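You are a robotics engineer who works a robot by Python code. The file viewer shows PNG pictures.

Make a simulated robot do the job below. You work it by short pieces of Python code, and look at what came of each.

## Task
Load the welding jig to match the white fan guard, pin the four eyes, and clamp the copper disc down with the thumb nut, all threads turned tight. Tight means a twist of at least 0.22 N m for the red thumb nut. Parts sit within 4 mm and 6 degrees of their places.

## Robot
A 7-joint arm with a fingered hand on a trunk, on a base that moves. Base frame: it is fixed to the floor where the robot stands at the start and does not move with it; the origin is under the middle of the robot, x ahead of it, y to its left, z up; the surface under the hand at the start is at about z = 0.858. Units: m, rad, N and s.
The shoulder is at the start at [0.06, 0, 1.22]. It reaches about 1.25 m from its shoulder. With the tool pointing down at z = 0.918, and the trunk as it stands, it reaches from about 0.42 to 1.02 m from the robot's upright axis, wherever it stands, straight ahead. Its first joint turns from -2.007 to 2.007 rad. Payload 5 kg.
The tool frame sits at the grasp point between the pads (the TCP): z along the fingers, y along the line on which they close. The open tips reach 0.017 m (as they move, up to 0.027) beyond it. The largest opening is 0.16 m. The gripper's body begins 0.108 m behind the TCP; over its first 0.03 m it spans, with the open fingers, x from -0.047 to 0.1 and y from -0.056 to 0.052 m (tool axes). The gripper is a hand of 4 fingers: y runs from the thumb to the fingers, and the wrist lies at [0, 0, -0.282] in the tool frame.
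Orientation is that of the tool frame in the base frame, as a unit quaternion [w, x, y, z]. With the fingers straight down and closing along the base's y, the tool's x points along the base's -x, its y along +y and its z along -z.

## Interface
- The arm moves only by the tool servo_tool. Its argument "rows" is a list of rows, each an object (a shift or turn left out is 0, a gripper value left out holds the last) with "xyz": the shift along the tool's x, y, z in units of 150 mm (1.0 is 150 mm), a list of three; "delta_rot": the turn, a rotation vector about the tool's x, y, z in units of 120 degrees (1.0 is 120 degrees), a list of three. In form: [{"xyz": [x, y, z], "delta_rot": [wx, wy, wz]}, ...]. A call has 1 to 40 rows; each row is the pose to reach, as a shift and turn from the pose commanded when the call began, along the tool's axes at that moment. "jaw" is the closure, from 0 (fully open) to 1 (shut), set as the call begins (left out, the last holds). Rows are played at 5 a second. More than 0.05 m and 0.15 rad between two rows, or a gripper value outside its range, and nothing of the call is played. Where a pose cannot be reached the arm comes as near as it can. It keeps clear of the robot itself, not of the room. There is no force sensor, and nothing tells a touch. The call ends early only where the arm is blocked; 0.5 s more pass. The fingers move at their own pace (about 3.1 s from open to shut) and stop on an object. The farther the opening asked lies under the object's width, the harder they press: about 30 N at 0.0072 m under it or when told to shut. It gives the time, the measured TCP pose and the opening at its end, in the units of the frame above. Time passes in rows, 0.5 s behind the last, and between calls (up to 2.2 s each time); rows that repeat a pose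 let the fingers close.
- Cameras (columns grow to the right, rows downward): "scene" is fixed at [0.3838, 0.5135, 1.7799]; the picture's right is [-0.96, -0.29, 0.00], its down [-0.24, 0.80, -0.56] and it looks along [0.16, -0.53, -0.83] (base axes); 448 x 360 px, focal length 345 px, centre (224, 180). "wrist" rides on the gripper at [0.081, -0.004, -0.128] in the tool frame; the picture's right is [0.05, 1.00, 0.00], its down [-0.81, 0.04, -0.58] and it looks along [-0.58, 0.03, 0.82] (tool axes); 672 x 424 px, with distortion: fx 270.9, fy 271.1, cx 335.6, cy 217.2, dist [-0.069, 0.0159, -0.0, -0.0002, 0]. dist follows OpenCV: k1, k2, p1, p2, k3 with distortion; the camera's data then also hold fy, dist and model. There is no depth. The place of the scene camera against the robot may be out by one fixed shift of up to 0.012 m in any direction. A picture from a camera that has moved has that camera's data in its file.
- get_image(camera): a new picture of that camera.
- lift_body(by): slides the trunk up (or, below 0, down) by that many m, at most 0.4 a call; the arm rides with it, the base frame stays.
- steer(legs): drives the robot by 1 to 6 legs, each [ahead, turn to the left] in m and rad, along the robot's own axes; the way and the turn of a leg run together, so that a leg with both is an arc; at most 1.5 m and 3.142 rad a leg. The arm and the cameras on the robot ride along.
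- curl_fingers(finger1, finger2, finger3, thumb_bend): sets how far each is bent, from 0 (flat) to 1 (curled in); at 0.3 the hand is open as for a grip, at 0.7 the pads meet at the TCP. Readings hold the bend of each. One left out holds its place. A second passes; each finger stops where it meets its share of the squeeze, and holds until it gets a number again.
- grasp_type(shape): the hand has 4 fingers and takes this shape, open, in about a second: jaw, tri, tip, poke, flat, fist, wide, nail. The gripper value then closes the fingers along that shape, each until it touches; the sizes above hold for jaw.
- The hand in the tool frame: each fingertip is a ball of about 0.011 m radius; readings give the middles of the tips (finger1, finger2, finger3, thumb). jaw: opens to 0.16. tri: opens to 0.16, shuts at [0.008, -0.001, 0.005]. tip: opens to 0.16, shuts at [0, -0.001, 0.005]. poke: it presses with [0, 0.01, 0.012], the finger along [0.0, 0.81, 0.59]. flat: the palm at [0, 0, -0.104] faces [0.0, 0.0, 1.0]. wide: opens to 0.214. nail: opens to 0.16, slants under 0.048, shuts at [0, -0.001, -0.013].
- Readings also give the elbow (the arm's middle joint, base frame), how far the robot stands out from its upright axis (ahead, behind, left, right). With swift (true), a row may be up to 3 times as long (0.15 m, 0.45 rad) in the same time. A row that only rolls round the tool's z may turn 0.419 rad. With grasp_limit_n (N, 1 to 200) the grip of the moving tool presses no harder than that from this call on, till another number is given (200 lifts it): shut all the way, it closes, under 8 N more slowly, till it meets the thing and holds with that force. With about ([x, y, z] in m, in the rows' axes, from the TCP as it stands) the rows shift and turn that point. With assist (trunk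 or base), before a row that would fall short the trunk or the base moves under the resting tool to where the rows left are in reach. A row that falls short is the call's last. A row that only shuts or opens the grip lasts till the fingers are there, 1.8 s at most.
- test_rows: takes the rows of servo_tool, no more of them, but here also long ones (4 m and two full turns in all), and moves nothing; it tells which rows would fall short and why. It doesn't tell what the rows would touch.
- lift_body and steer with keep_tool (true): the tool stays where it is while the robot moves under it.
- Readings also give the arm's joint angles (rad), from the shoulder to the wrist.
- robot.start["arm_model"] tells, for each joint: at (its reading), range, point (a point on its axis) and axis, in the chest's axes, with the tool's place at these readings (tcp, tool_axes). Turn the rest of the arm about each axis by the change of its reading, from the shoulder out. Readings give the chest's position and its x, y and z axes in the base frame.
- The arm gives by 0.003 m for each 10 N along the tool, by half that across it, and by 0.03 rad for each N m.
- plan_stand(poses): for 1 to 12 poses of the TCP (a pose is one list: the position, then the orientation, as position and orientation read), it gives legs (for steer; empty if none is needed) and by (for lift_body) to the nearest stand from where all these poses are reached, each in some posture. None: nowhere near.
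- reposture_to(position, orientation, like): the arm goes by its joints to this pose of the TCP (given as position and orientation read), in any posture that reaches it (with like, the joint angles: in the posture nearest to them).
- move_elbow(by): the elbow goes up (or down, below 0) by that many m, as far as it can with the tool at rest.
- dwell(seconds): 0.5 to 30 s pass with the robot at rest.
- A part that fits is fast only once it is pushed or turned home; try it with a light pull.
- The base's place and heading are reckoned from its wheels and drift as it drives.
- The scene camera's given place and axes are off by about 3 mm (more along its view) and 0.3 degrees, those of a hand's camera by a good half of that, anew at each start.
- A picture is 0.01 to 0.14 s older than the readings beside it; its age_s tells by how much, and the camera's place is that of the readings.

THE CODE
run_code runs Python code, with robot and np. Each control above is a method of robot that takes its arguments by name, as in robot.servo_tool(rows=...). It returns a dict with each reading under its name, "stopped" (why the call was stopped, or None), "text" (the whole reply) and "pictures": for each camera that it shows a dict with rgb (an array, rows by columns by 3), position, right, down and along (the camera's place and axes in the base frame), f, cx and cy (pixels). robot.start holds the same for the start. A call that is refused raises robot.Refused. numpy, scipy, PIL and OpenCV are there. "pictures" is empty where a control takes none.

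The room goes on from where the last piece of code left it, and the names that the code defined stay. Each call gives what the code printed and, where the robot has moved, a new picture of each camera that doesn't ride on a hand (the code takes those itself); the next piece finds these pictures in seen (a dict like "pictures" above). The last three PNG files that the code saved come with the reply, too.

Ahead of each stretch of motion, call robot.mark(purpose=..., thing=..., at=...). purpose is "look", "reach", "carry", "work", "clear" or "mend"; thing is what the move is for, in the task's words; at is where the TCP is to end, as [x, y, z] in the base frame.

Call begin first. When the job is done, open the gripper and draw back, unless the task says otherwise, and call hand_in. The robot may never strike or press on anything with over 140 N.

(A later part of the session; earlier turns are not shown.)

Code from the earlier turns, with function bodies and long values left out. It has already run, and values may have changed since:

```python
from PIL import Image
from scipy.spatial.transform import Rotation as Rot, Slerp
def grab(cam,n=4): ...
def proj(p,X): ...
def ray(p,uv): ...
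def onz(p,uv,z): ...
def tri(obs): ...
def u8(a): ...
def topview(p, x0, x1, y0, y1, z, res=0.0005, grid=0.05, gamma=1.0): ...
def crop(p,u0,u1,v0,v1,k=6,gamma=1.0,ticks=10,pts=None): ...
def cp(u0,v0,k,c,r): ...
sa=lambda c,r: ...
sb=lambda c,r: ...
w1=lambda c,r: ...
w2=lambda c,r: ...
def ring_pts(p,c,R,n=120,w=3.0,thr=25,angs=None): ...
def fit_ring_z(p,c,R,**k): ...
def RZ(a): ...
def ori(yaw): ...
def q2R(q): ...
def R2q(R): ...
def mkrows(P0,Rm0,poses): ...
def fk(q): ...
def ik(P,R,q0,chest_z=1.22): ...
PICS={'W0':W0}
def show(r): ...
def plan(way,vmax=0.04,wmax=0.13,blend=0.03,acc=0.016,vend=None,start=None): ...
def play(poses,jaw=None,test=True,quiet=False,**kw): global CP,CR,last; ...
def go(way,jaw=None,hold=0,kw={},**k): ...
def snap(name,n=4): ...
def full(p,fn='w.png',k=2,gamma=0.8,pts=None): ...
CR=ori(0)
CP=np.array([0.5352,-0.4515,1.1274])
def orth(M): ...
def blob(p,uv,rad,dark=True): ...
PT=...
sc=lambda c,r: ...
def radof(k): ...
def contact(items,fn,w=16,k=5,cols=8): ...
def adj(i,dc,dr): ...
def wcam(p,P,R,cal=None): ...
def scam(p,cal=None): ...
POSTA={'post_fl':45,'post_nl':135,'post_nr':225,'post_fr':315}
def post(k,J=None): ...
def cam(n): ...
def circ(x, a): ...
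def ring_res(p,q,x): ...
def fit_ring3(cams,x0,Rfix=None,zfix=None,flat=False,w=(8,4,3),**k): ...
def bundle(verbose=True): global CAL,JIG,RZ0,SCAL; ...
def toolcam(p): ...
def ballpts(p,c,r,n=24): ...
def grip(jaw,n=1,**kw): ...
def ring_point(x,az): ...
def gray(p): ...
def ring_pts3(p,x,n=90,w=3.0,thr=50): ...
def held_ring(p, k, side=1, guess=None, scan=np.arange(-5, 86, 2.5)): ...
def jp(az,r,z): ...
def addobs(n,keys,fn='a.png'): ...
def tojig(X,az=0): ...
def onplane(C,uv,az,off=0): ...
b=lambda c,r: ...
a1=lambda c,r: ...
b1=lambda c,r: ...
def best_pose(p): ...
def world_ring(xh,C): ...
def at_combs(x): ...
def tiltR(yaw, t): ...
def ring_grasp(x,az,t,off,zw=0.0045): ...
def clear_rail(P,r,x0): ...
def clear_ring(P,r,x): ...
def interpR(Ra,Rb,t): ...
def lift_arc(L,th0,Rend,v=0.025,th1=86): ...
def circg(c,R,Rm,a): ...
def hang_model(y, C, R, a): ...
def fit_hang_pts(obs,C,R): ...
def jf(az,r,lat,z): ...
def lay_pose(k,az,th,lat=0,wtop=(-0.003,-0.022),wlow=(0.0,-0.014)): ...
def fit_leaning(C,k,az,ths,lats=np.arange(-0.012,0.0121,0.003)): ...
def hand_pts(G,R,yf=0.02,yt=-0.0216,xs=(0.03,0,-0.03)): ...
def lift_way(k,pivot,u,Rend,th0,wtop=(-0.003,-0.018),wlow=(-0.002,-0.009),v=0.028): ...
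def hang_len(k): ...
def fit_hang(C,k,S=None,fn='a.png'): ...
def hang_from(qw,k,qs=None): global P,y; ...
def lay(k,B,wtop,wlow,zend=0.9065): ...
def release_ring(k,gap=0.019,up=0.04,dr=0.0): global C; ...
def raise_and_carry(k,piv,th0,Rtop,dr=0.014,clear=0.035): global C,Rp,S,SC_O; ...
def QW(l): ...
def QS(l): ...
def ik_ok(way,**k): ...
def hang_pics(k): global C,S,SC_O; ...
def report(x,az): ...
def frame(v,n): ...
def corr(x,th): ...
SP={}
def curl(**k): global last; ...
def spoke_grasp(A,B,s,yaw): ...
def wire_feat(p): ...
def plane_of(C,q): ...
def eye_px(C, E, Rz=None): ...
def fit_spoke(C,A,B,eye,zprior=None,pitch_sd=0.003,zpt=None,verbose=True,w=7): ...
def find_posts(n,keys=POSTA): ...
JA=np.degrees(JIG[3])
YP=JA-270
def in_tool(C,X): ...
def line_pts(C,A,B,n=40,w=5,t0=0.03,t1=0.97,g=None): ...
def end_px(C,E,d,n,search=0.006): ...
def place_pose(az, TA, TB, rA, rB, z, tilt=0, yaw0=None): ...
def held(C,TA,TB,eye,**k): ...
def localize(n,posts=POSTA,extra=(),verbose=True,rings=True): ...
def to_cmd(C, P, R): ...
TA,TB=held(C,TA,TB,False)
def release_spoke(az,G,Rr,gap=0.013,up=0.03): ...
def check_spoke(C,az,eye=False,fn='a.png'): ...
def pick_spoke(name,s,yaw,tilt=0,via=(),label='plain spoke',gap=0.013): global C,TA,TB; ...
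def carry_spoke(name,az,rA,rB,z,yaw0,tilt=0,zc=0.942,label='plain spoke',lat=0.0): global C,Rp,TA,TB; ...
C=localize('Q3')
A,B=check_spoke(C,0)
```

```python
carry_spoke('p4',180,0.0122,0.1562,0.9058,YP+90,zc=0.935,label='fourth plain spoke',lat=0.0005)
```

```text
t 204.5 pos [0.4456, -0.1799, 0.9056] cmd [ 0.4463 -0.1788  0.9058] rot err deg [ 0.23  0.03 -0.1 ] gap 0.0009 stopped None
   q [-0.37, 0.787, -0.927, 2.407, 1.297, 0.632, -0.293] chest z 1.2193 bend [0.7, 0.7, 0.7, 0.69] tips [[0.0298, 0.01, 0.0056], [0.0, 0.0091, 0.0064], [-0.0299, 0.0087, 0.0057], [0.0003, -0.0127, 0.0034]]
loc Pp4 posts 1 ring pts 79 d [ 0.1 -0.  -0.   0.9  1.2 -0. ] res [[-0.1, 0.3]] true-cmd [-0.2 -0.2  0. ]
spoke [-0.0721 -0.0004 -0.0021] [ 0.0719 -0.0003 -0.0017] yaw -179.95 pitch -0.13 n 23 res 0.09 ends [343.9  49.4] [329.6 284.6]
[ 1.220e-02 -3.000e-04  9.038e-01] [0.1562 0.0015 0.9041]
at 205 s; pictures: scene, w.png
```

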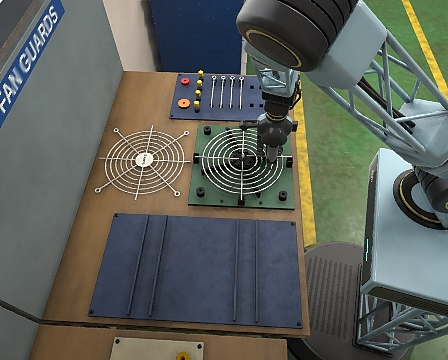

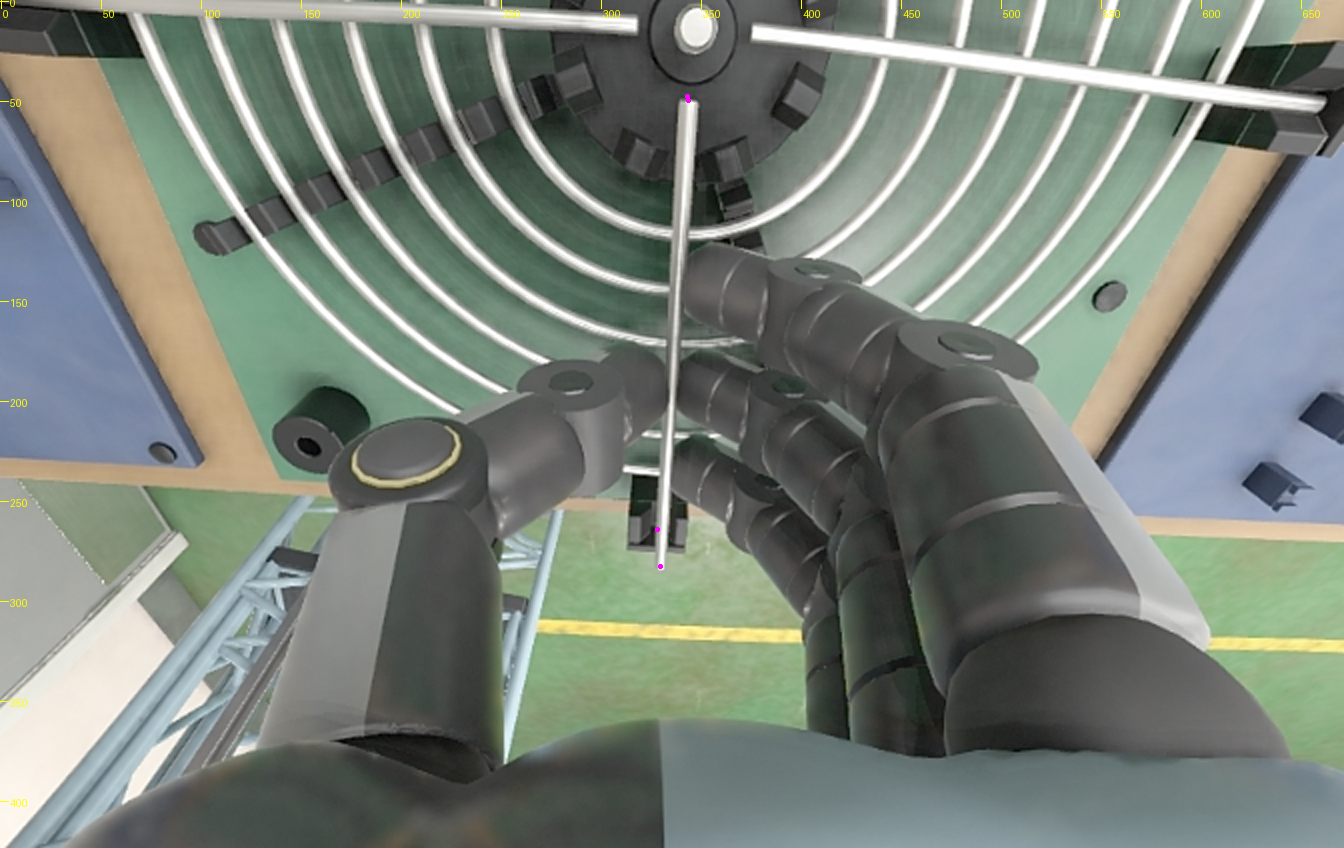

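```python
release_spoke(180,CP.copy(),CR.copy())
p=snap('Q4',2); C=localize('Q4'); A,B=check_spoke(C,180)
```

```text
t 207.1 pos [0.4448, -0.1788, 0.9364] cmd [ 0.4463 -0.1788  0.9358] rot err deg [ 0.11  0.01 -0.22] gap 0.0128 stopped None
   q [-0.422, 0.733, -0.997, 2.412, 1.192, 0.653, -0.209] chest z 1.2192 bend [0.67, 0.67, 0.67, 0.67] tips [[0.0298, 0.0173, 0.006], [-0.0004, 0.017, 0.0066], [-0.03, 0.017, 0.0069], [-0.0005, -0.0194, 0.004]]
loc Q4 posts 1 ring pts 93 d [ 0.8  0.4 -0.2  0.8  0.5  0.4] res [[-0.1, 0.3]] true-cmd [-0.1  0.6 -0.2]
spoke [ 0.3756 -0.194   0.8851] [ 0.5157 -0.1606  0.8852] yaw -166.6 pitch -0.02 n 19 res 0.04 ends [329.2 240.6] [341.4  45.5]
180 [ 1.562e-01 -4.000e-04  8.851e-01] [ 0.0122 -0.0011  0.8852]
at 207 s; pictures: scene, a.png
```

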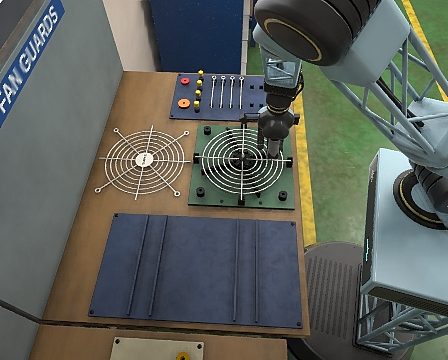

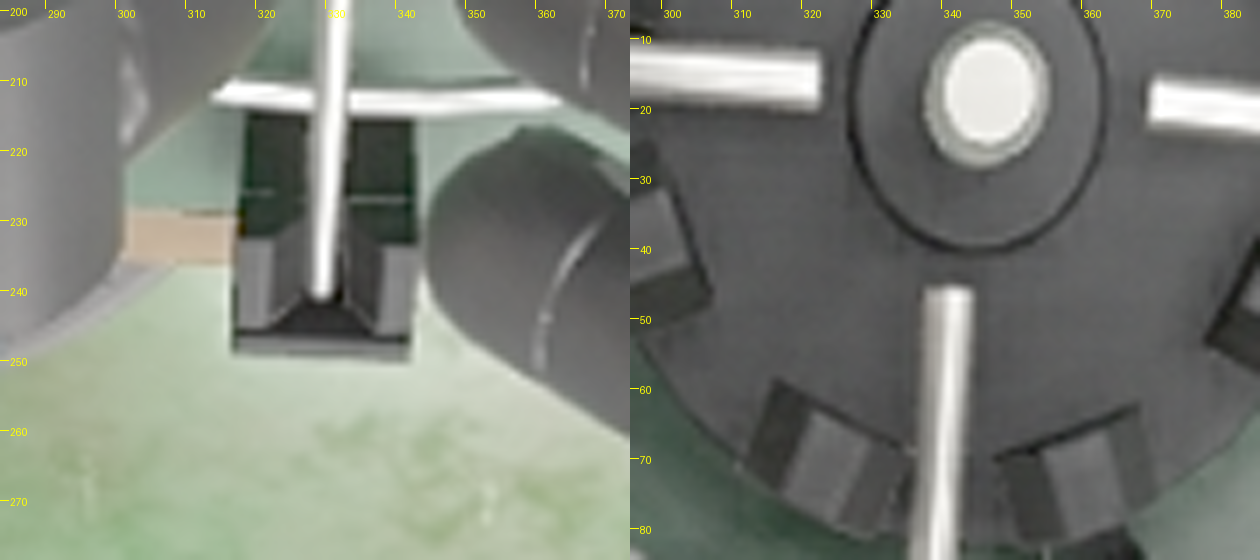

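```python
import inspect
p=snap('now1',2); C=cam('now1'); full(C,'a.png')
S=scam(grab('scene',3)); Image.fromarray(np.clip(S['rgb'],0,255).astype(np.uint8)).resize((448*3,360*3),Image.BICUBIC).save('b.png')
Image.fromarray(np.clip(PICS['W0']['rgb'],0,255).astype(np.uint8)).resize((672*2,424*2),Image.BICUBIC).save('c.png')
print(list(PICS.keys())); print(PT); print(SP)
```

```text
['W0', 'W1', 'W2', 'W3', 'W4', 'W5', 'W6', 'W7', 'W8', 'W9', 'W10', 'W11', 'W12', 'W13', 'W14', 'W15', 'W16', 'W17', 'W18', 'W19', 'W20', 'W21', 'W22', 'W23', 'W24', 'R3', 'W25', 'W26', 'H4', 'W27', 'R4', 'W28', 'W29', 'H5', 'W30', 'R5', 'W31', 'W32', 'H6', 'W33', 'W34', 'W35', 'W36', 'R6', 'W37', 'W38', 'W39', 'W40', 'W41', 'W42', 'W43', 'W44', 'W45', 'W46', 'W47', 'Gp2', 'Kp2', 'Pp2', 'Q2', 'Gp3', 'Kp3', 'Pp3', 'Q3', 'Gp4', 'Kp4', 'Pp4', 'Q4', 'now1']
{'post_nr': array([ 0.43291548, -0.31168068,  0.88316951]), 'post_fr': array([ 0.68072396, -0.25381419,  0.88316951]), 'post_fl': array([ 0.62285748, -0.00600571,  0.88316951]), 'post_nl': array([ 0.375049  , -0.06387219,  0.88316951]), 'scr1': array([ 0.50328613, -0.31754371,  0.86241967]), 'scr2': array([0.55201432, 0.00211452, 0.86174119]), 'scr3': [0.4313, -0.0285, 0.864], 'ts1': array([ 0.4758992 , -0.6166903 ,  0.85920424]), 'ts2': array([ 0.88494942, -0.52220453,  0.85769646]), 'ts3': array([ 0.83254922, -0.29787723,  0.85770533]), 'ts4': [0.421, -0.3944, 0.861], 'eye1': array([ 0.63428443, -0.54943156,  0.87699126]), 'eye2': array([ 0.66939066, -0.5413622 ,  0.87611689]), 'eye3': array([ 0.70462138, -0.53349935,  0.87568503]), 'eye4': array([ 0.73939708, -0.52512671,  0.87630398]), 'nut': array([ 0.84508442, -0.47816885,  0.87298816]), 'disc': array([ 0.80844724, -0.36360472,  0.86889585]), 'seyeA': array([ 0.75385154, -0.23684173,  0.85589754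]), 'seyeB': array([0.69611672, 0.01113316, 0.85611206]), 'rs1': array([0.84375267, 0.13640317, 0.85879287]), 'rs2': array([0.32234006, 0.01250471, 0.86      ]), 'p1a': array([ 0.48584673, -0.57084565,  0.87812744]), 'p2a': array([ 0.52054672, -0.5626416 ,  0.87842466]), 'p3a': array([ 0.55544015, -0.55452693,  0.87809905]), 'p4a': array([ 0.59021377, -0.54631887,  0.87827032])}
{'p1': (array([ 0.48586883, -0.57119436,  0.87573941]), array([ 0.45308291, -0.43097638,  0.87575423])), 'p2': (array([ 0.52093015, -0.5631213 ,  0.8756324 ]), array([ 0.4881264 , -0.42290749,  0.87565279])), 'p3': (array([ 0.55591087, -0.55475323,  0.87578385]), array([ 0.52310342, -0.41454028,  0.87579624])), 'p4': (array([ 0.59094905, -0.54656029,  0.8757656 ]), array([ 0.55811644, -0.40635323,  0.87577899])), 'e1': (array([ 0.63471934, -0.54989041,  0.87586469]), array([ 0.5965346 , -0.38628746,  0.87587479])), 'e2': (array([ 0.66974219, -0.54165835,  0.87583694]), array([ 0.63164333, -0.37803538,  0.87584906])), 'e3': (array([ 0.70462685, -0.5333004 ,  0.87606348]), array([ 0.66642214, -0.36970211,  0.87605871])), 'e4': (array([ 0.73969284, -0.52529619,  0.8759762 ]), array([ 0.70155739, -0.36168174,  0.87597799]))}
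at 207 s; pictures: a.png, b.png, c.png
```

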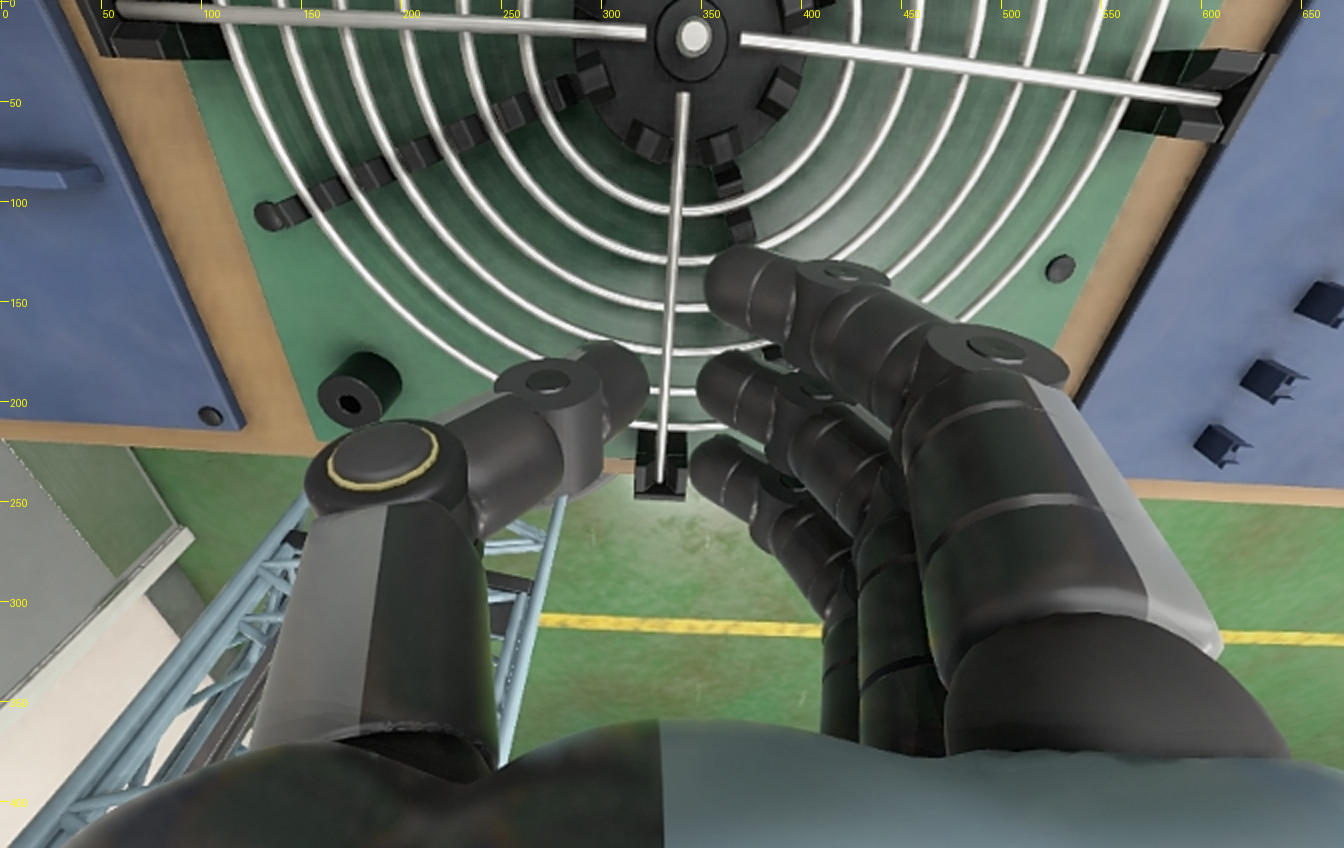

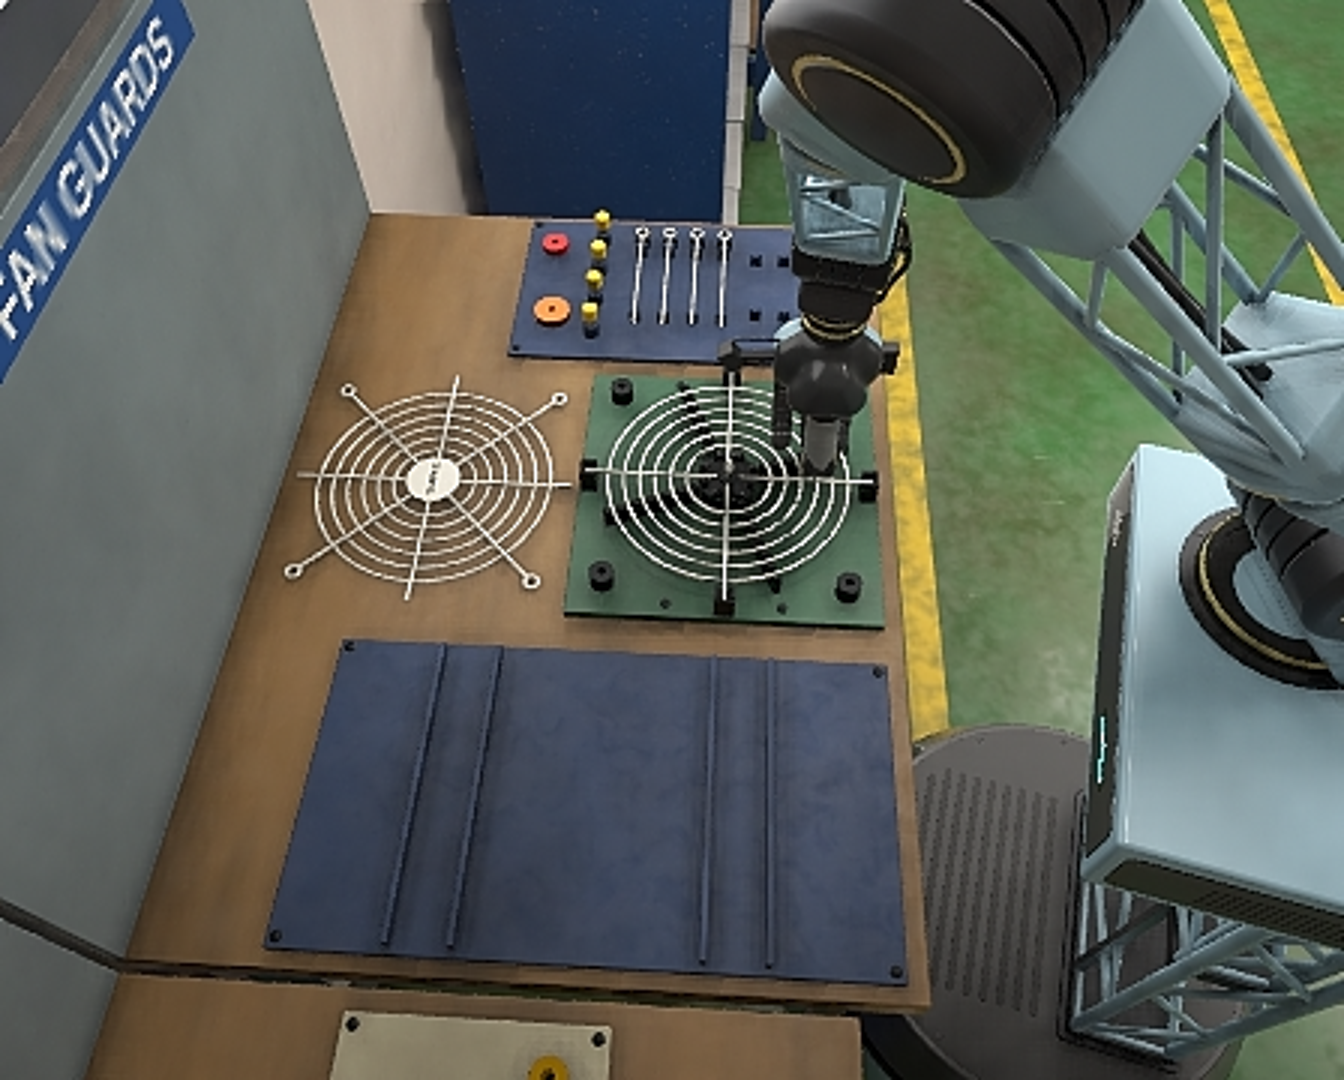

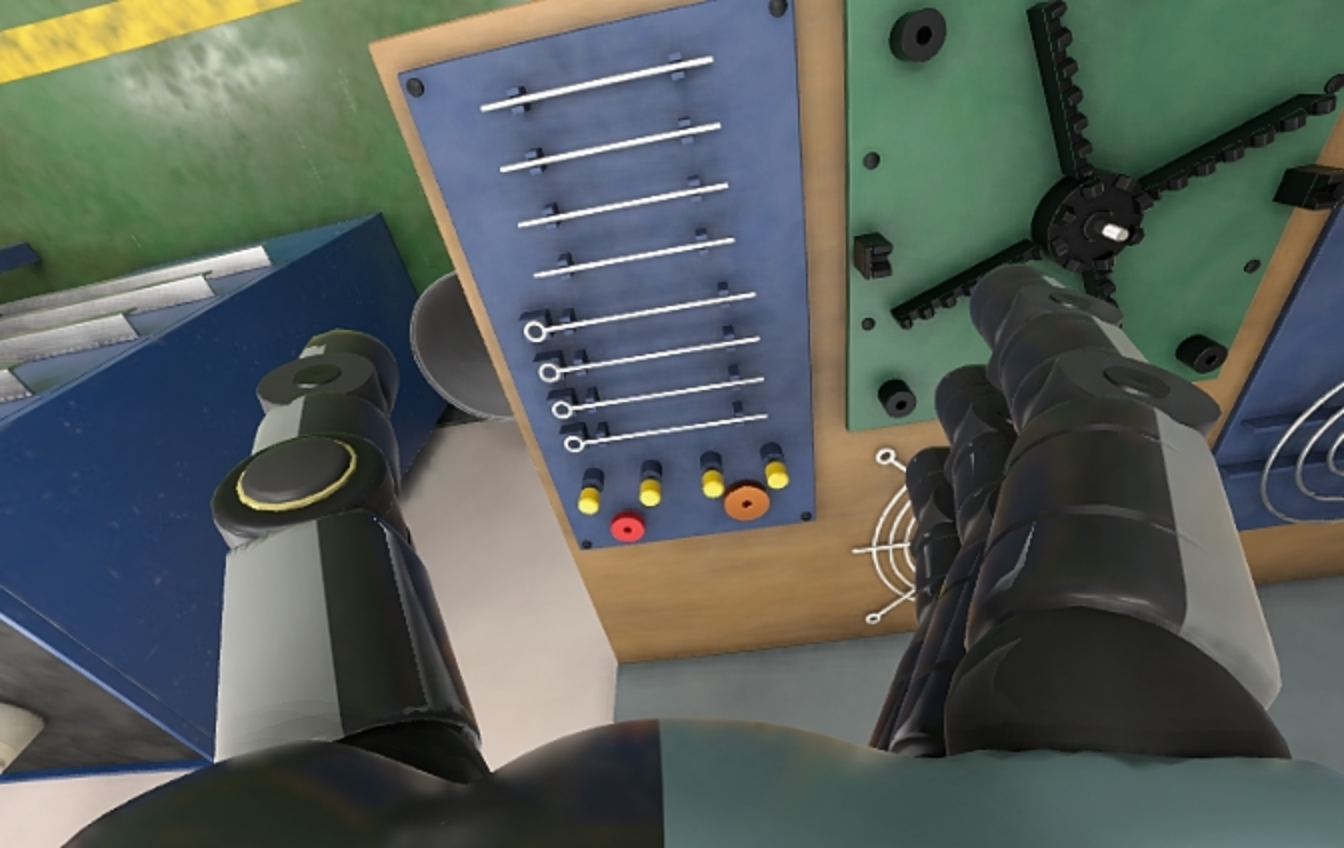

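```python
ZW=0.0057
def pick_spoke(name,s,yaw,tilt=0,via=(),label='eye spoke',gap=0.013,close=True):
    global C,TA,TB
    eye=name[0]=='e'; A,B=SP[name]; d=(B-A)/np.linalg.norm(B-A); Rg=tiltR(yaw,tilt); W=A+d*s; G=W-Rg@np.array([0,-0.0005,ZW])
    robot.mark(purpose='reach',thing=label,at=G.tolist())
    h=np.r_[(CP-G)[:2],0]; h/=np.linalg.norm(h)
    go(list(via)+[(G+0.02*h+[0,0,0.048],Rg),(G+[0,0,0.022],Rg,0.02),(G,Rg,0.009)],blend=0.03,jaw=1-gap/0.16,wmax=0.14)
    p=snap('G'+name,2); C=cam('G'+name); full(C,'a.png',pts=proj(C,np.array([A,B])))
    try: A,B=fit_spoke(C,A,B,eye,zprior=(0.8758,0.0006),w=4)
    except Exception as ex: print('fit failed',ex)
    W=A+d*s; e=in_tool(C,W); print('wire in tool',e,'true-cmd',((C['P']-CP)*1e3).round(1)); SPn[name]=(A,B)
    return e
def close_spoke(name):
    global C,TA,TB
    A,B=SPn[name]
    grip(1-0.0015/0.16,n=2,grasp_limit_n=8)
    p=snap('K'+name,2); C=cam('K'+name); a,b=in_tool(C,A),in_tool(C,B); TA,TB=a,b; print('prior',a,b)
    try: TA,TB=held(C,a,b,True)
    except Exception as ex: print('fit failed',ex)
    print('in hand',TA.round(4),TB.round(4)); full(C,'b.png',pts=proj(toolcam(C),np.array([TA,TB])))
SPn={}
e=pick_spoke('e1',0.080,YP+180,tilt=-8)
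```

```text
t 210.9 pos [0.6155, -0.4733, 0.8805] cmd [ 0.6162 -0.4721  0.8816] rot err deg [ 0.15 -0.07 -0.02] gap 0.0128 stopped None
   q [0.318, 0.974, -0.628, 1.669, 0.981, 0.777, -1.696] chest z 1.2194 bend [0.67, 0.67, 0.67, 0.67] tips [[0.0298, 0.0173, 0.006], [-0.0004, 0.017, 0.0066], [-0.03, 0.017, 0.0069], [-0.0005, -0.0194, 0.004]]
spoke [ 0.6348 -0.5506  0.8755] [ 0.5967 -0.387   0.8756] yaw -76.87 pitch -0.02 n 25 res 0.1 ends [330.2 286.7] [347.4   5.7]
wire in tool [-0.0004  0.0001  0.0055] true-cmd [-0.6 -0.5 -0.7]
at 211 s; pictures: scene, a.png
```

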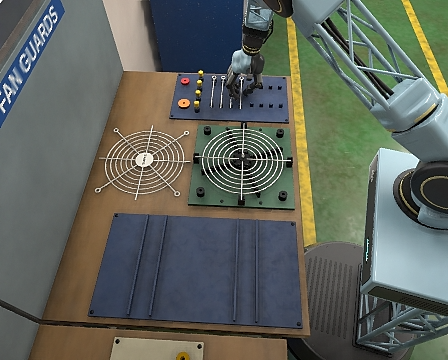

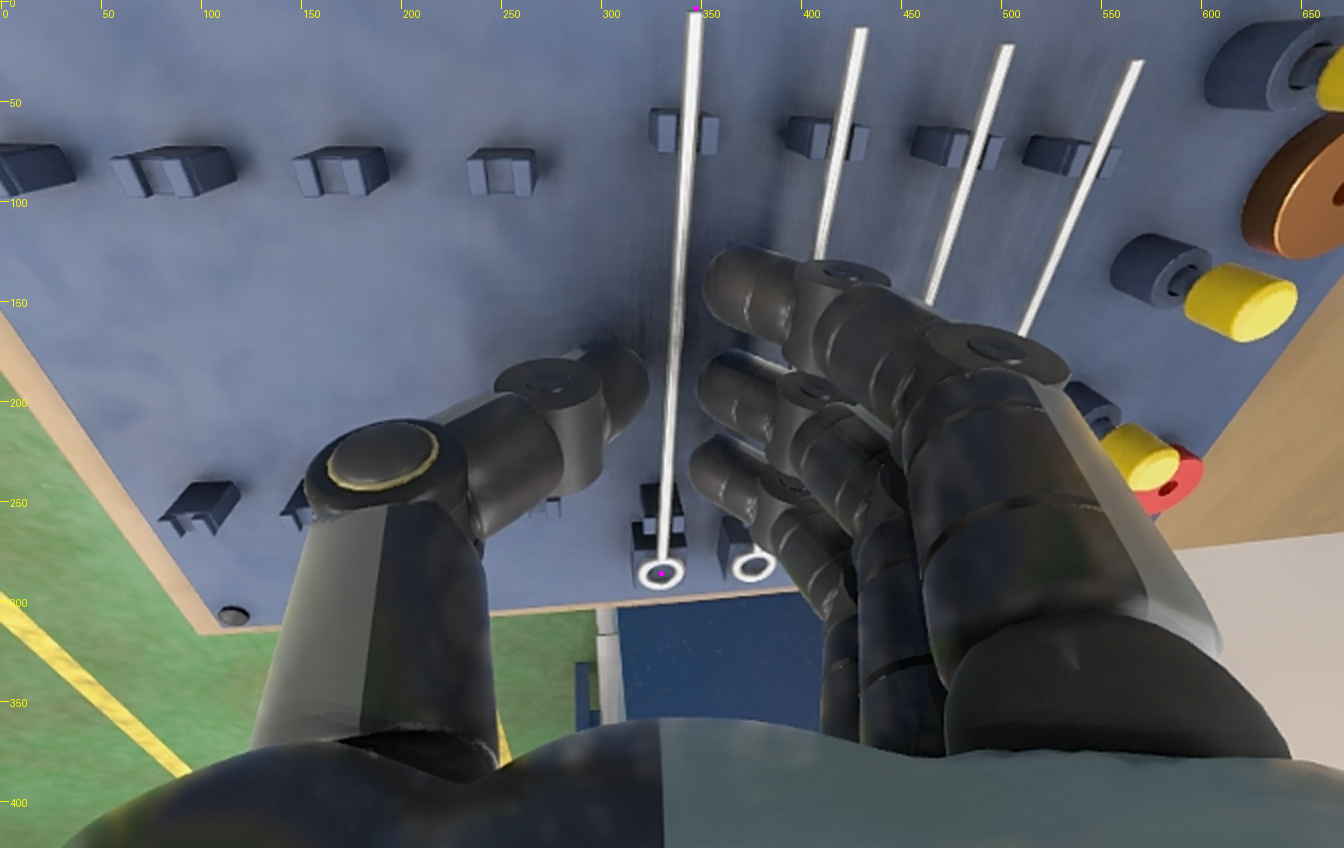

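```python
close_spoke('e1')
```

```text
t 212.3 pos [0.6163, -0.4723, 0.8815] cmd [ 0.6162 -0.4721  0.8816] rot err deg [ 0.15 -0.07 -0.02] gap 0.0014 stopped None
   q [0.316, 0.974, -0.628, 1.669, 0.981, 0.777, -1.696] chest z 1.2194 bend [0.7, 0.7, 0.7, 0.69] tips [[0.0306, 0.0098, 0.0059], [0.0, 0.01, 0.0068], [-0.0295, 0.0102, 0.0062], [0.001, -0.0128, 0.0038]]
prior [-0.0806 -0.0005  0.0056] [ 0.0874 -0.0007  0.0061]
spoke [ 0.0803 -0.0009 -0.0047] [-0.0877 -0.0001 -0.005 ] yaw -0.26 pitch 0.1 n 22 res 0.08 ends [328.7 287.2] [347.2   5.3]
in hand [-0.0803 -0.0009  0.0047] [ 0.0877 -0.0001  0.005 ]
at 212 s; pictures: scene, b.png
```

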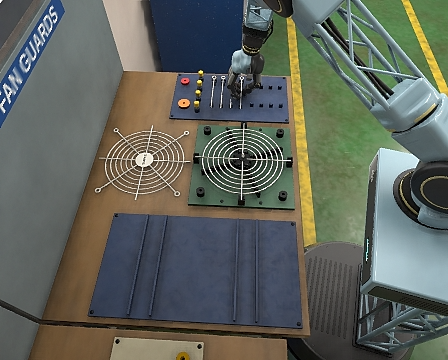

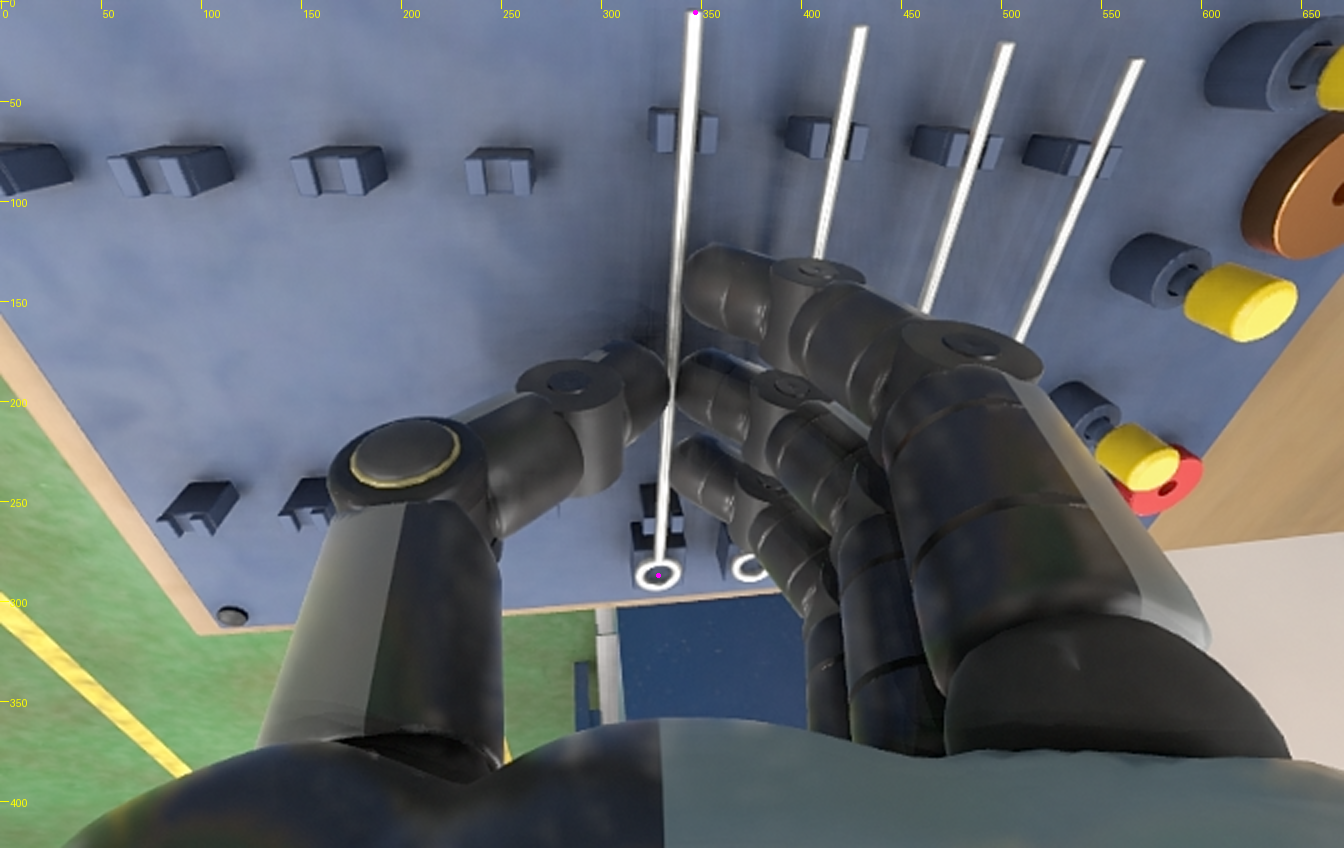

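```python
G,Rp_=place_pose(135,TA,TB,0.180,0.012,0.9045,-8,-212); print(G, np.degrees(np.arctan2(-Rp_[1,0],-Rp_[0,0])), np.degrees(Rot.from_matrix(CR.T@Rp_).magnitude()))
carry_spoke('e1',135,0.180,0.012,0.9045,-212,tilt=-8,label='eye spoke')
```

```text
[ 0.44333441 -0.10608653  0.9045    ] 148.4159834783043 134.72779691432945
t 218.5 pos [0.4427, -0.1069, 0.9048] cmd [ 0.4433 -0.1061  0.9045] rot err deg [0.16 0.08 0.05] gap 0.0014 stopped None
   q [-0.761, 0.949, -1.098, 2.44, 1.311, 0.716, 0.742] chest z 1.2205 bend [0.7, 0.7, 0.7, 0.69] tips [[0.0306, 0.0114, 0.0054], [0.0, 0.01, 0.0068], [-0.0297, 0.0093, 0.0058], [0.001, -0.0128, 0.0038]]
loc Pe1 posts 0 ring pts 71 d [ 0.2  0.7 -0.3  0.6 -0.1  0.3] res [] true-cmd [ 0.2  0.2 -0. ]
spoke [ 0.0801 -0.0021 -0.0041] [-0.0879  0.001  -0.0043] yaw -1.04 pitch 0.07 n 22 res 0.06 ends [327.7 287.5] [350.    4.6]
[ 0.1797 -0.0015  0.9003] [1.170e-02 5.000e-04 9.001e-01]
at 219 s; pictures: scene, w.png
```

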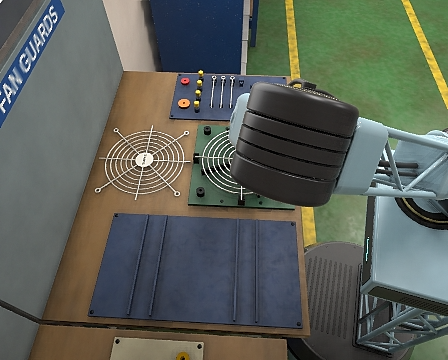

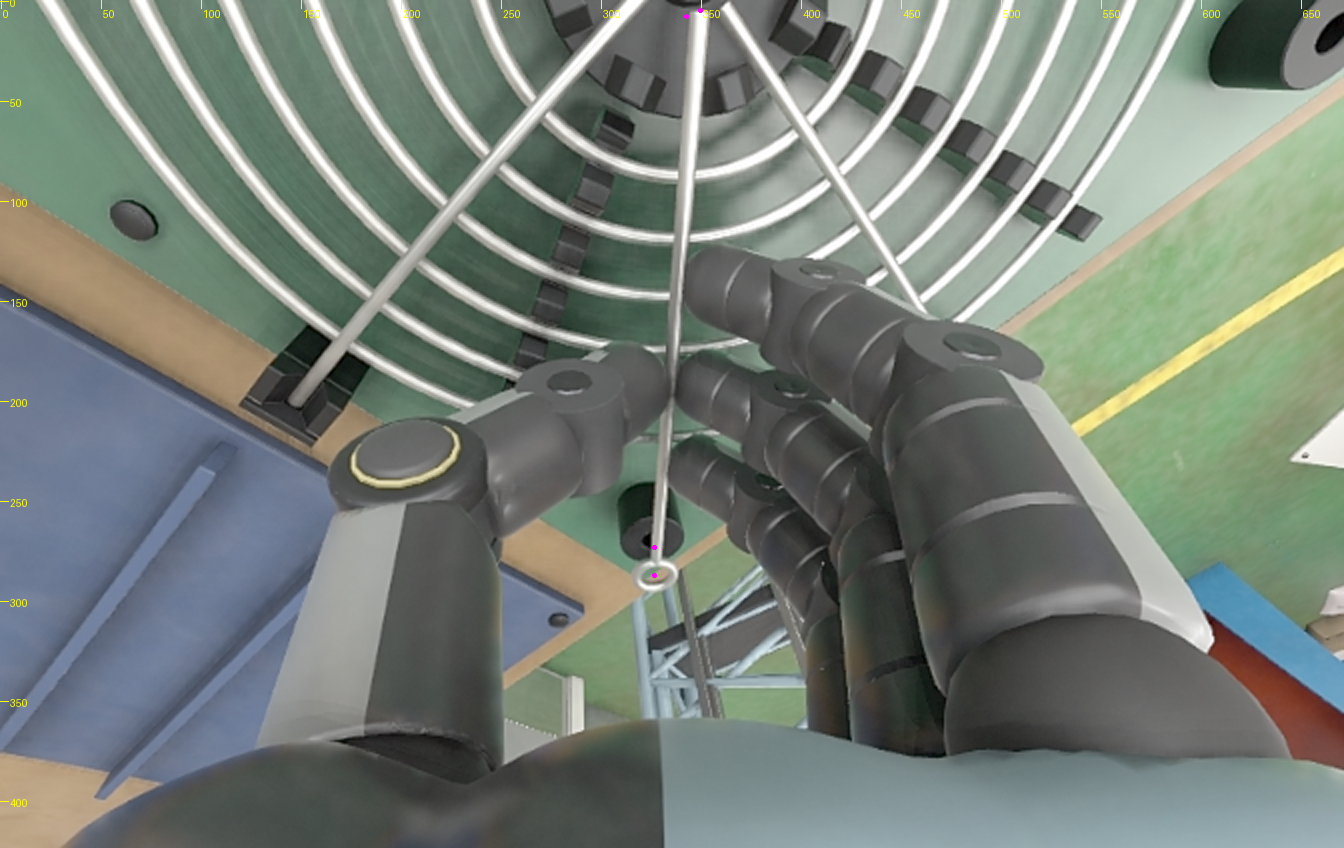

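```python
def circ(X,r,n=24): a=np.linspace(0,2*np.pi,n,endpoint=False); return np.array(X)+r*np.stack([np.cos(a),np.sin(a),0*a],-1)
X=PT['post_nl']; print(tojig(X,135))
A=C['P']+C['R']@TA
pts=proj(C,np.vstack([circ(X,0.0135),circ(X,0.004,12)]))
I1=crop(C,295,365,235,305,k=10,gamma=0.5,pts=pts); I2=crop(C,295,365,235,305,k=10,gamma=0.5)
K=Image.new('RGB',(1400,700)); K.paste(I1,(0,0)); K.paste(I2,(700,0)); K.save('a.png')
X=PT['post_nr']; pts=proj(C,np.vstack([circ(X,0.0135),circ(X,0.004,12)])); crop(C,595,672,0,60,k=10,gamma=0.6,pts=pts).save('b.png')
```

```text
[ 0.1799 -0.      0.8832]
at 219 s; pictures: a.png, b.png
```

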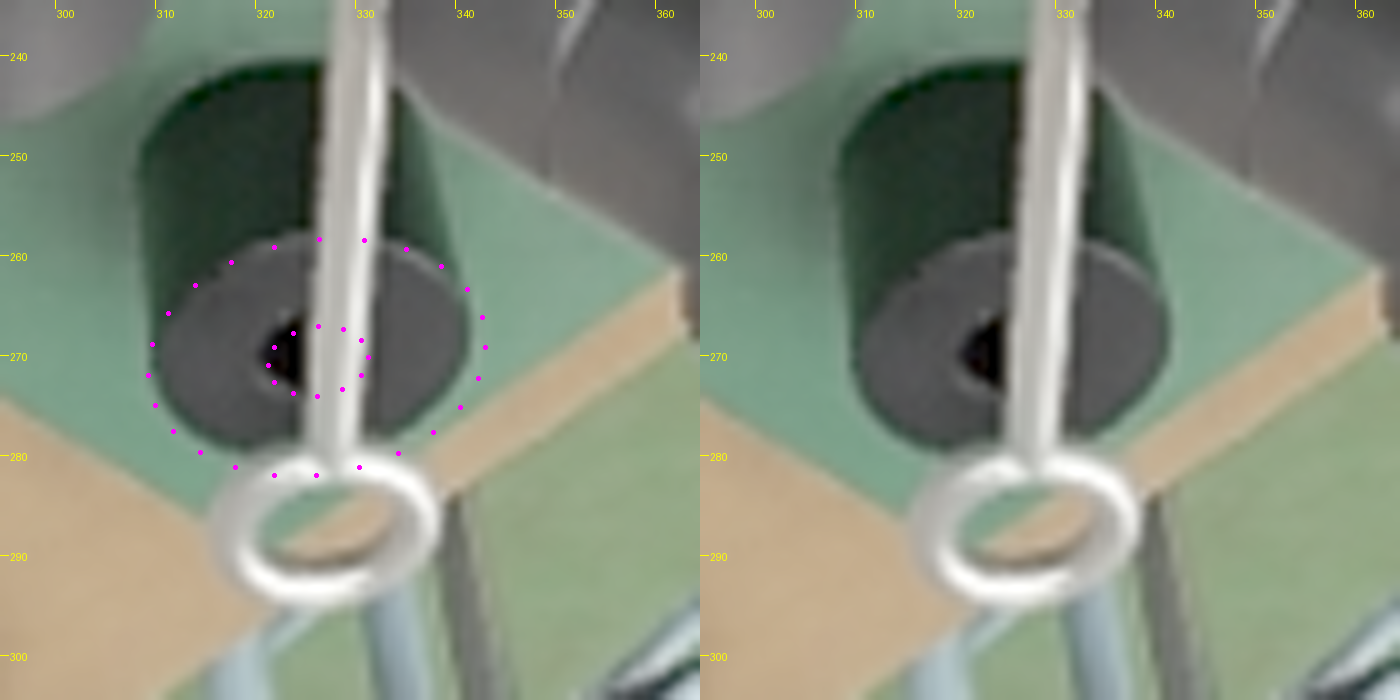

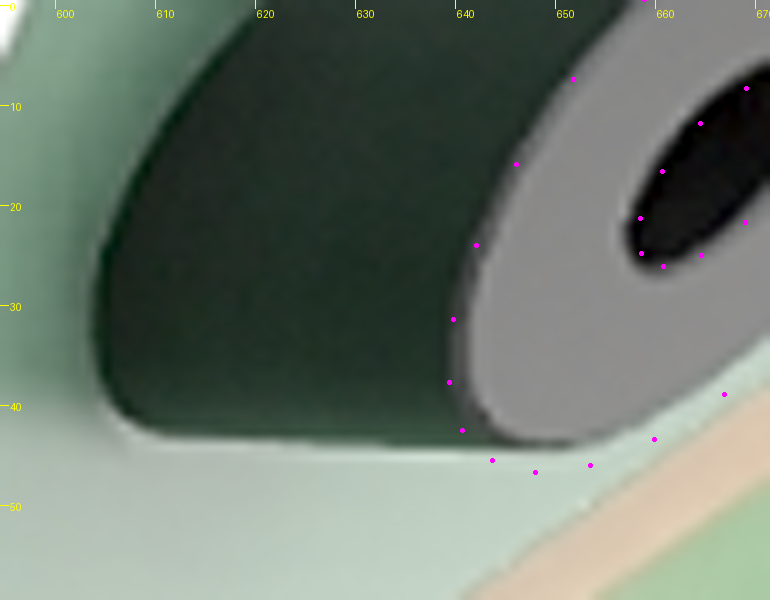

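```python
C=localize('Pe1',extra=[(PT['post_nl'],np.array([325.5,269.3]))]); TA,TB=held(C,TA,TB,True); A,B=C['P']+C['R']@TA,C['P']+C['R']@TB; print(tojig(A,135),tojig(B,135))
def final_spoke(az,z,tilt,yaw0,lat=0.0,rB=0.012,up=0.03):
    P,R=place_pose(az,TA,TB,rB+0.168,rB,z,tilt,yaw0); P=P+RZ(JA+az)@[0,lat,0]; Pc,Rc=to_cmd(C,P,R); print('shift mm',((Pc-CP)*1e3).round(1),'turn',np.degrees(Rot.from_matrix(Rc@CR.T).as_rotvec()).round(2))
    return Pc,Rc
Pc,Rc=final_spoke(135,0.904,-8,-212)
```

```text
Traceback (most recent call last):
  File "code101", line 2, in <module>
    C=localize('Pe1',extra=[(PT['post_nl'],np.array([325.5,269.3]))]); TA,TB=held(C,TA,TB,True); A,B=C['P']+C['R']@TA,C['P']+C['R']@TB; print(tojig(A,135),tojig(B,135))
  File "code83", line 5, in localize
    RG={j:np.r_[JIG[:2]+RC[j],SEAT,RR[j],0,0] for j in RC}; Q={j:ring_pts3(C,RG[j],n=40,w=3) for j in RC} if rings else {}
                                                                 ~~~~~~~~~^^^^^^^^^^^^^^^^^^
  File "code18", line 7, in ring_pts3
    X,X2=circ(x,np.array([a,a+.01]))
         ~~~~^^^^^^^^^^^^^^^^^^^^^^^
  File "code100", line 2, in circ
    def circ(X,r,n=24): a=np.linspace(0,2*np.pi,n,endpoint=False); return np.array(X)+r*np.stack([np.cos(a),np.sin(a),0*a],-1)
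                                                                                      ~^~~~~~~~~~~~~~~~~~~~~~~~~~~~~~~~~~~~~~~
ValueError: operands could not be broadcast together with shapes (2,) (24,3)
at 219 s; pictures: none, as the robot has not moved
```

```python
hcirc=circ
def circ(x,a):  # x: cx,cy,cz,R,tx,ty
    Rm=Rot.from_rotvec([x[4],x[5],0]).as_matrix(); return x[:3]+x[3]*(np.stack([np.cos(a),np.sin(a),0*a],-1)@Rm.T)
C=localize('Pe1',extra=[(PT['post_nl'],np.array([325.5,269.3]))]); TA,TB=held(C,TA,TB,True); A,B=C['P']+C['R']@TA,C['P']+C['R']@TB; print(tojig(A,135),tojig(B,135))
def final_spoke(az,z,tilt,yaw0,lat=0.0,rB=0.012,up=0.03):
    P,R=place_pose(az,TA,TB,rB+0.168,rB,z,tilt,yaw0); P=P+RZ(JA+az)@[0,lat,0]; Pc,Rc=to_cmd(C,P,R); print('shift mm',((Pc-CP)*1e3).round(1),'turn',np.degrees(Rot.from_matrix(Rc@CR.T).as_rotvec()).round(2))
    return Pc,Rc
Pc,Rc=final_spoke(135,0.904,-8,-212)
```

```text
loc Pe1 posts 1 ring pts 71 d [0.1 0.4 0.1 2.1 0.8 2.3] res [[0.2, 1.0]] true-cmd [ 0.1 -0.1  0.3]
spoke [ 0.08   -0.0021 -0.0041] [-0.0879  0.001  -0.0041] yaw -1.03 pitch 0.01 n 22 res 0.06 ends [327.7 287.5] [350.    4.5]
[ 0.1796 -0.001   0.9008] [1.160e-02 6.000e-04 9.005e-01]
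shift mm [-0.5  0.  -0.8] turn [-0.34 -0.06  0.56]
at 219 s; pictures: none, as the robot has not moved
```

```python
Rc=RZ(0.56)@CR
go([(Pc,Rc,0.004)],acc=0.004)
p=snap('P2e1',2)
release_spoke(135,CP.copy(),CR.copy(),up=0.032)
p=snap('Qe1',3); C=localize('Qe1',posts=[k for k in POSTA if k!='post_nl']); A,B=check_spoke(C,135,eye=True); full(C,'b.png',gamma=0.6)
```

```text
t 219.2 pos [0.4416, -0.1068, 0.9041] cmd [ 0.4429 -0.1061  0.9037] rot err deg [-0.25 -0.13 -0.01] gap 0.0014 stopped None
   q [-0.766, 0.949, -1.096, 2.445, 1.321, 0.703, 0.728] chest z 1.2205 bend [0.7, 0.7, 0.7, 0.69] tips [[0.0306, 0.0114, 0.0054], [0.0, 0.01, 0.0068], [-0.0297, 0.0093, 0.0058], [-0.0008, -0.0121, 0.0036]]
t 221.9 pos [0.4437, -0.1065, 0.9357] cmd [ 0.4429 -0.1061  0.9357] rot err deg [-0.11 -0.04  0.09] gap 0.0137 stopped None
   q [-0.817, 0.911, -1.178, 2.449, 1.222, 0.738, 0.792] chest z 1.2205 bend [0.67, 0.67, 0.67, 0.66] tips [[0.03, 0.0175, 0.0063], [0.0001, 0.0168, 0.0055], [-0.0304, 0.0168, 0.0073], [-0.0005, -0.0208, 0.0043]]
loc Qe1 posts 1 ring pts 85 d [-0.1  0.1  0.2 -0.9  0.1 -2. ] res [[0.2, 0.2]] true-cmd [-0.1  0.2  0.2]
spoke [ 0.3752 -0.0636  0.8858] [ 0.5185 -0.1513  0.8858] yaw 148.54 pitch 0.0 n 23 res 0.06 ends [321.4 246.4] [330.4   9.6]
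135 [ 1.799e-01 -3.000e-04  8.858e-01] [ 0.0119 -0.0015  0.8858]
at 222 s; pictures: scene, a.png, b.png
```

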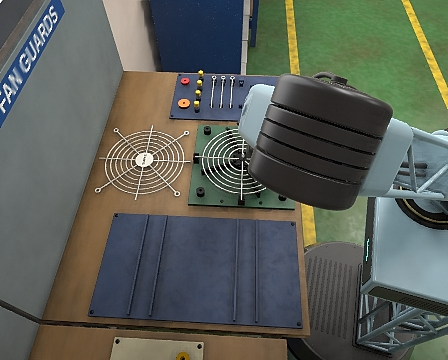

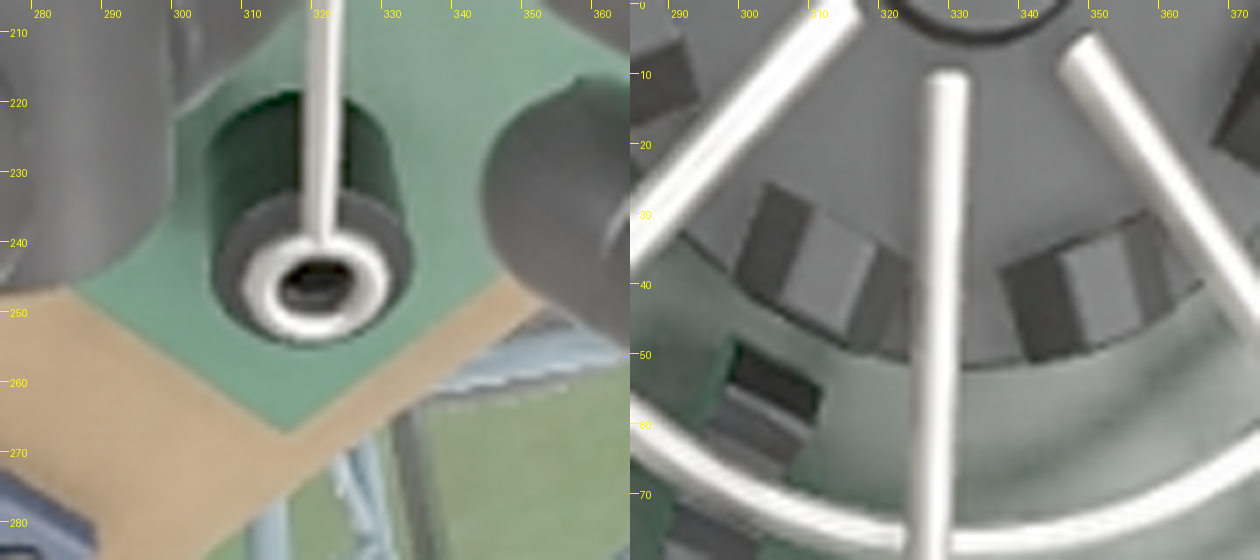

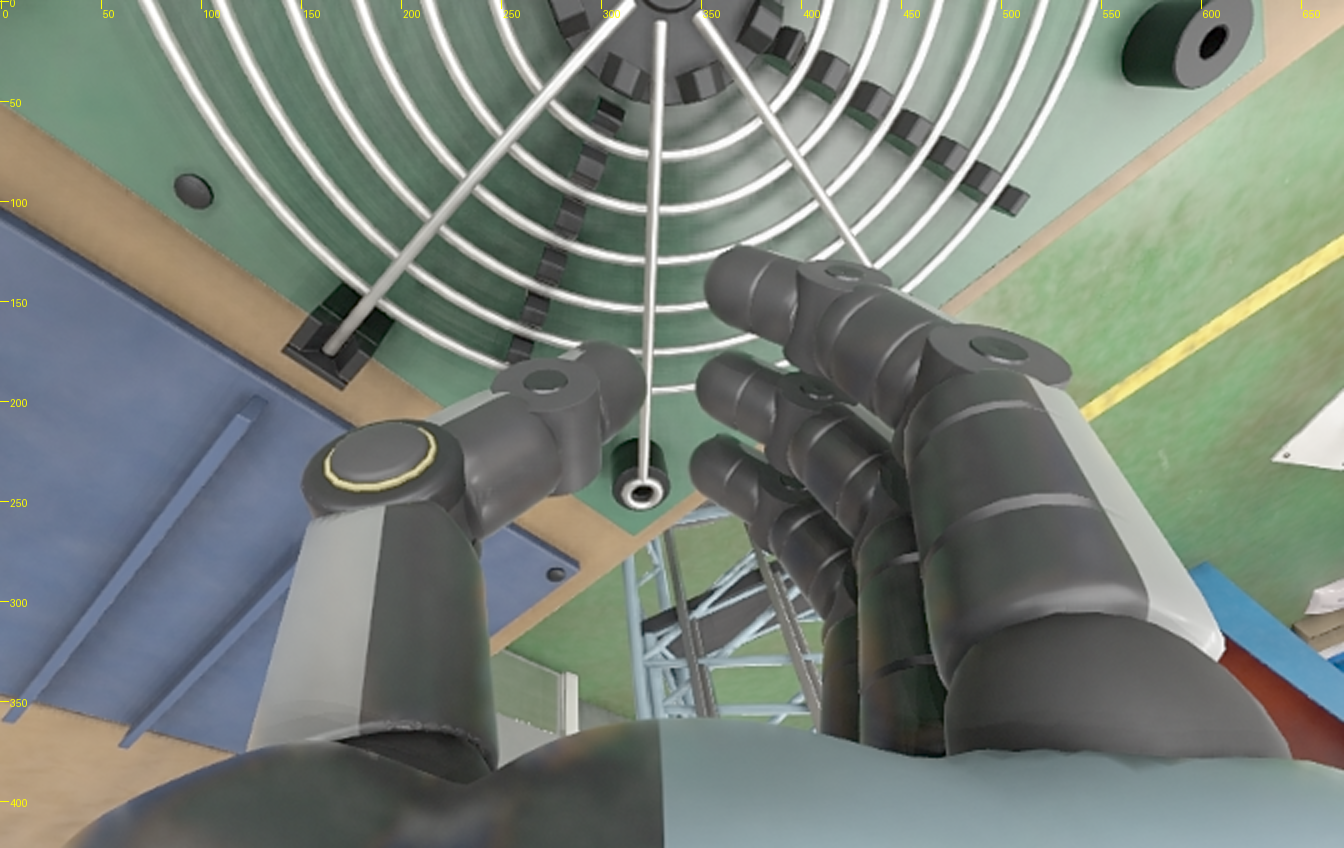

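```python
POSTA=[k for k in POSTA if k!='post_nl']
Rg=ori(YP)
e=pick_spoke('e2',0.076,YP,tilt=0,via=[(np.array([0.49,-0.19,0.944]),interpR(CR,Rg,0.25))])
```

```text
t 225.5 pos [0.652, -0.4677, 0.8801] cmd [ 0.652  -0.4678  0.8815] rot err deg [ 0.    0.   -0.07] gap 0.0137 stopped None
   q [0.033, 1.29, -1.108, 1.518, 1.236, 1.147, 1.501] chest z 1.22 bend [0.67, 0.67, 0.67, 0.66] tips [[0.03, 0.0175, 0.0063], [0.0001, 0.0168, 0.0055], [-0.0304, 0.0168, 0.0073], [-0.0005, -0.0208, 0.0043]]
spoke [ 0.6706 -0.5413  0.8751] [ 0.6325 -0.3776  0.875 ] yaw -76.91 pitch 0.06 n 30 res 0.07 ends [341.9  38.5] [327.4 297.8]
wire in tool [ 0.0001 -0.0013  0.0052] true-cmd [-0.   0.3 -1.2]
at 226 s; pictures: scene, a.png
```

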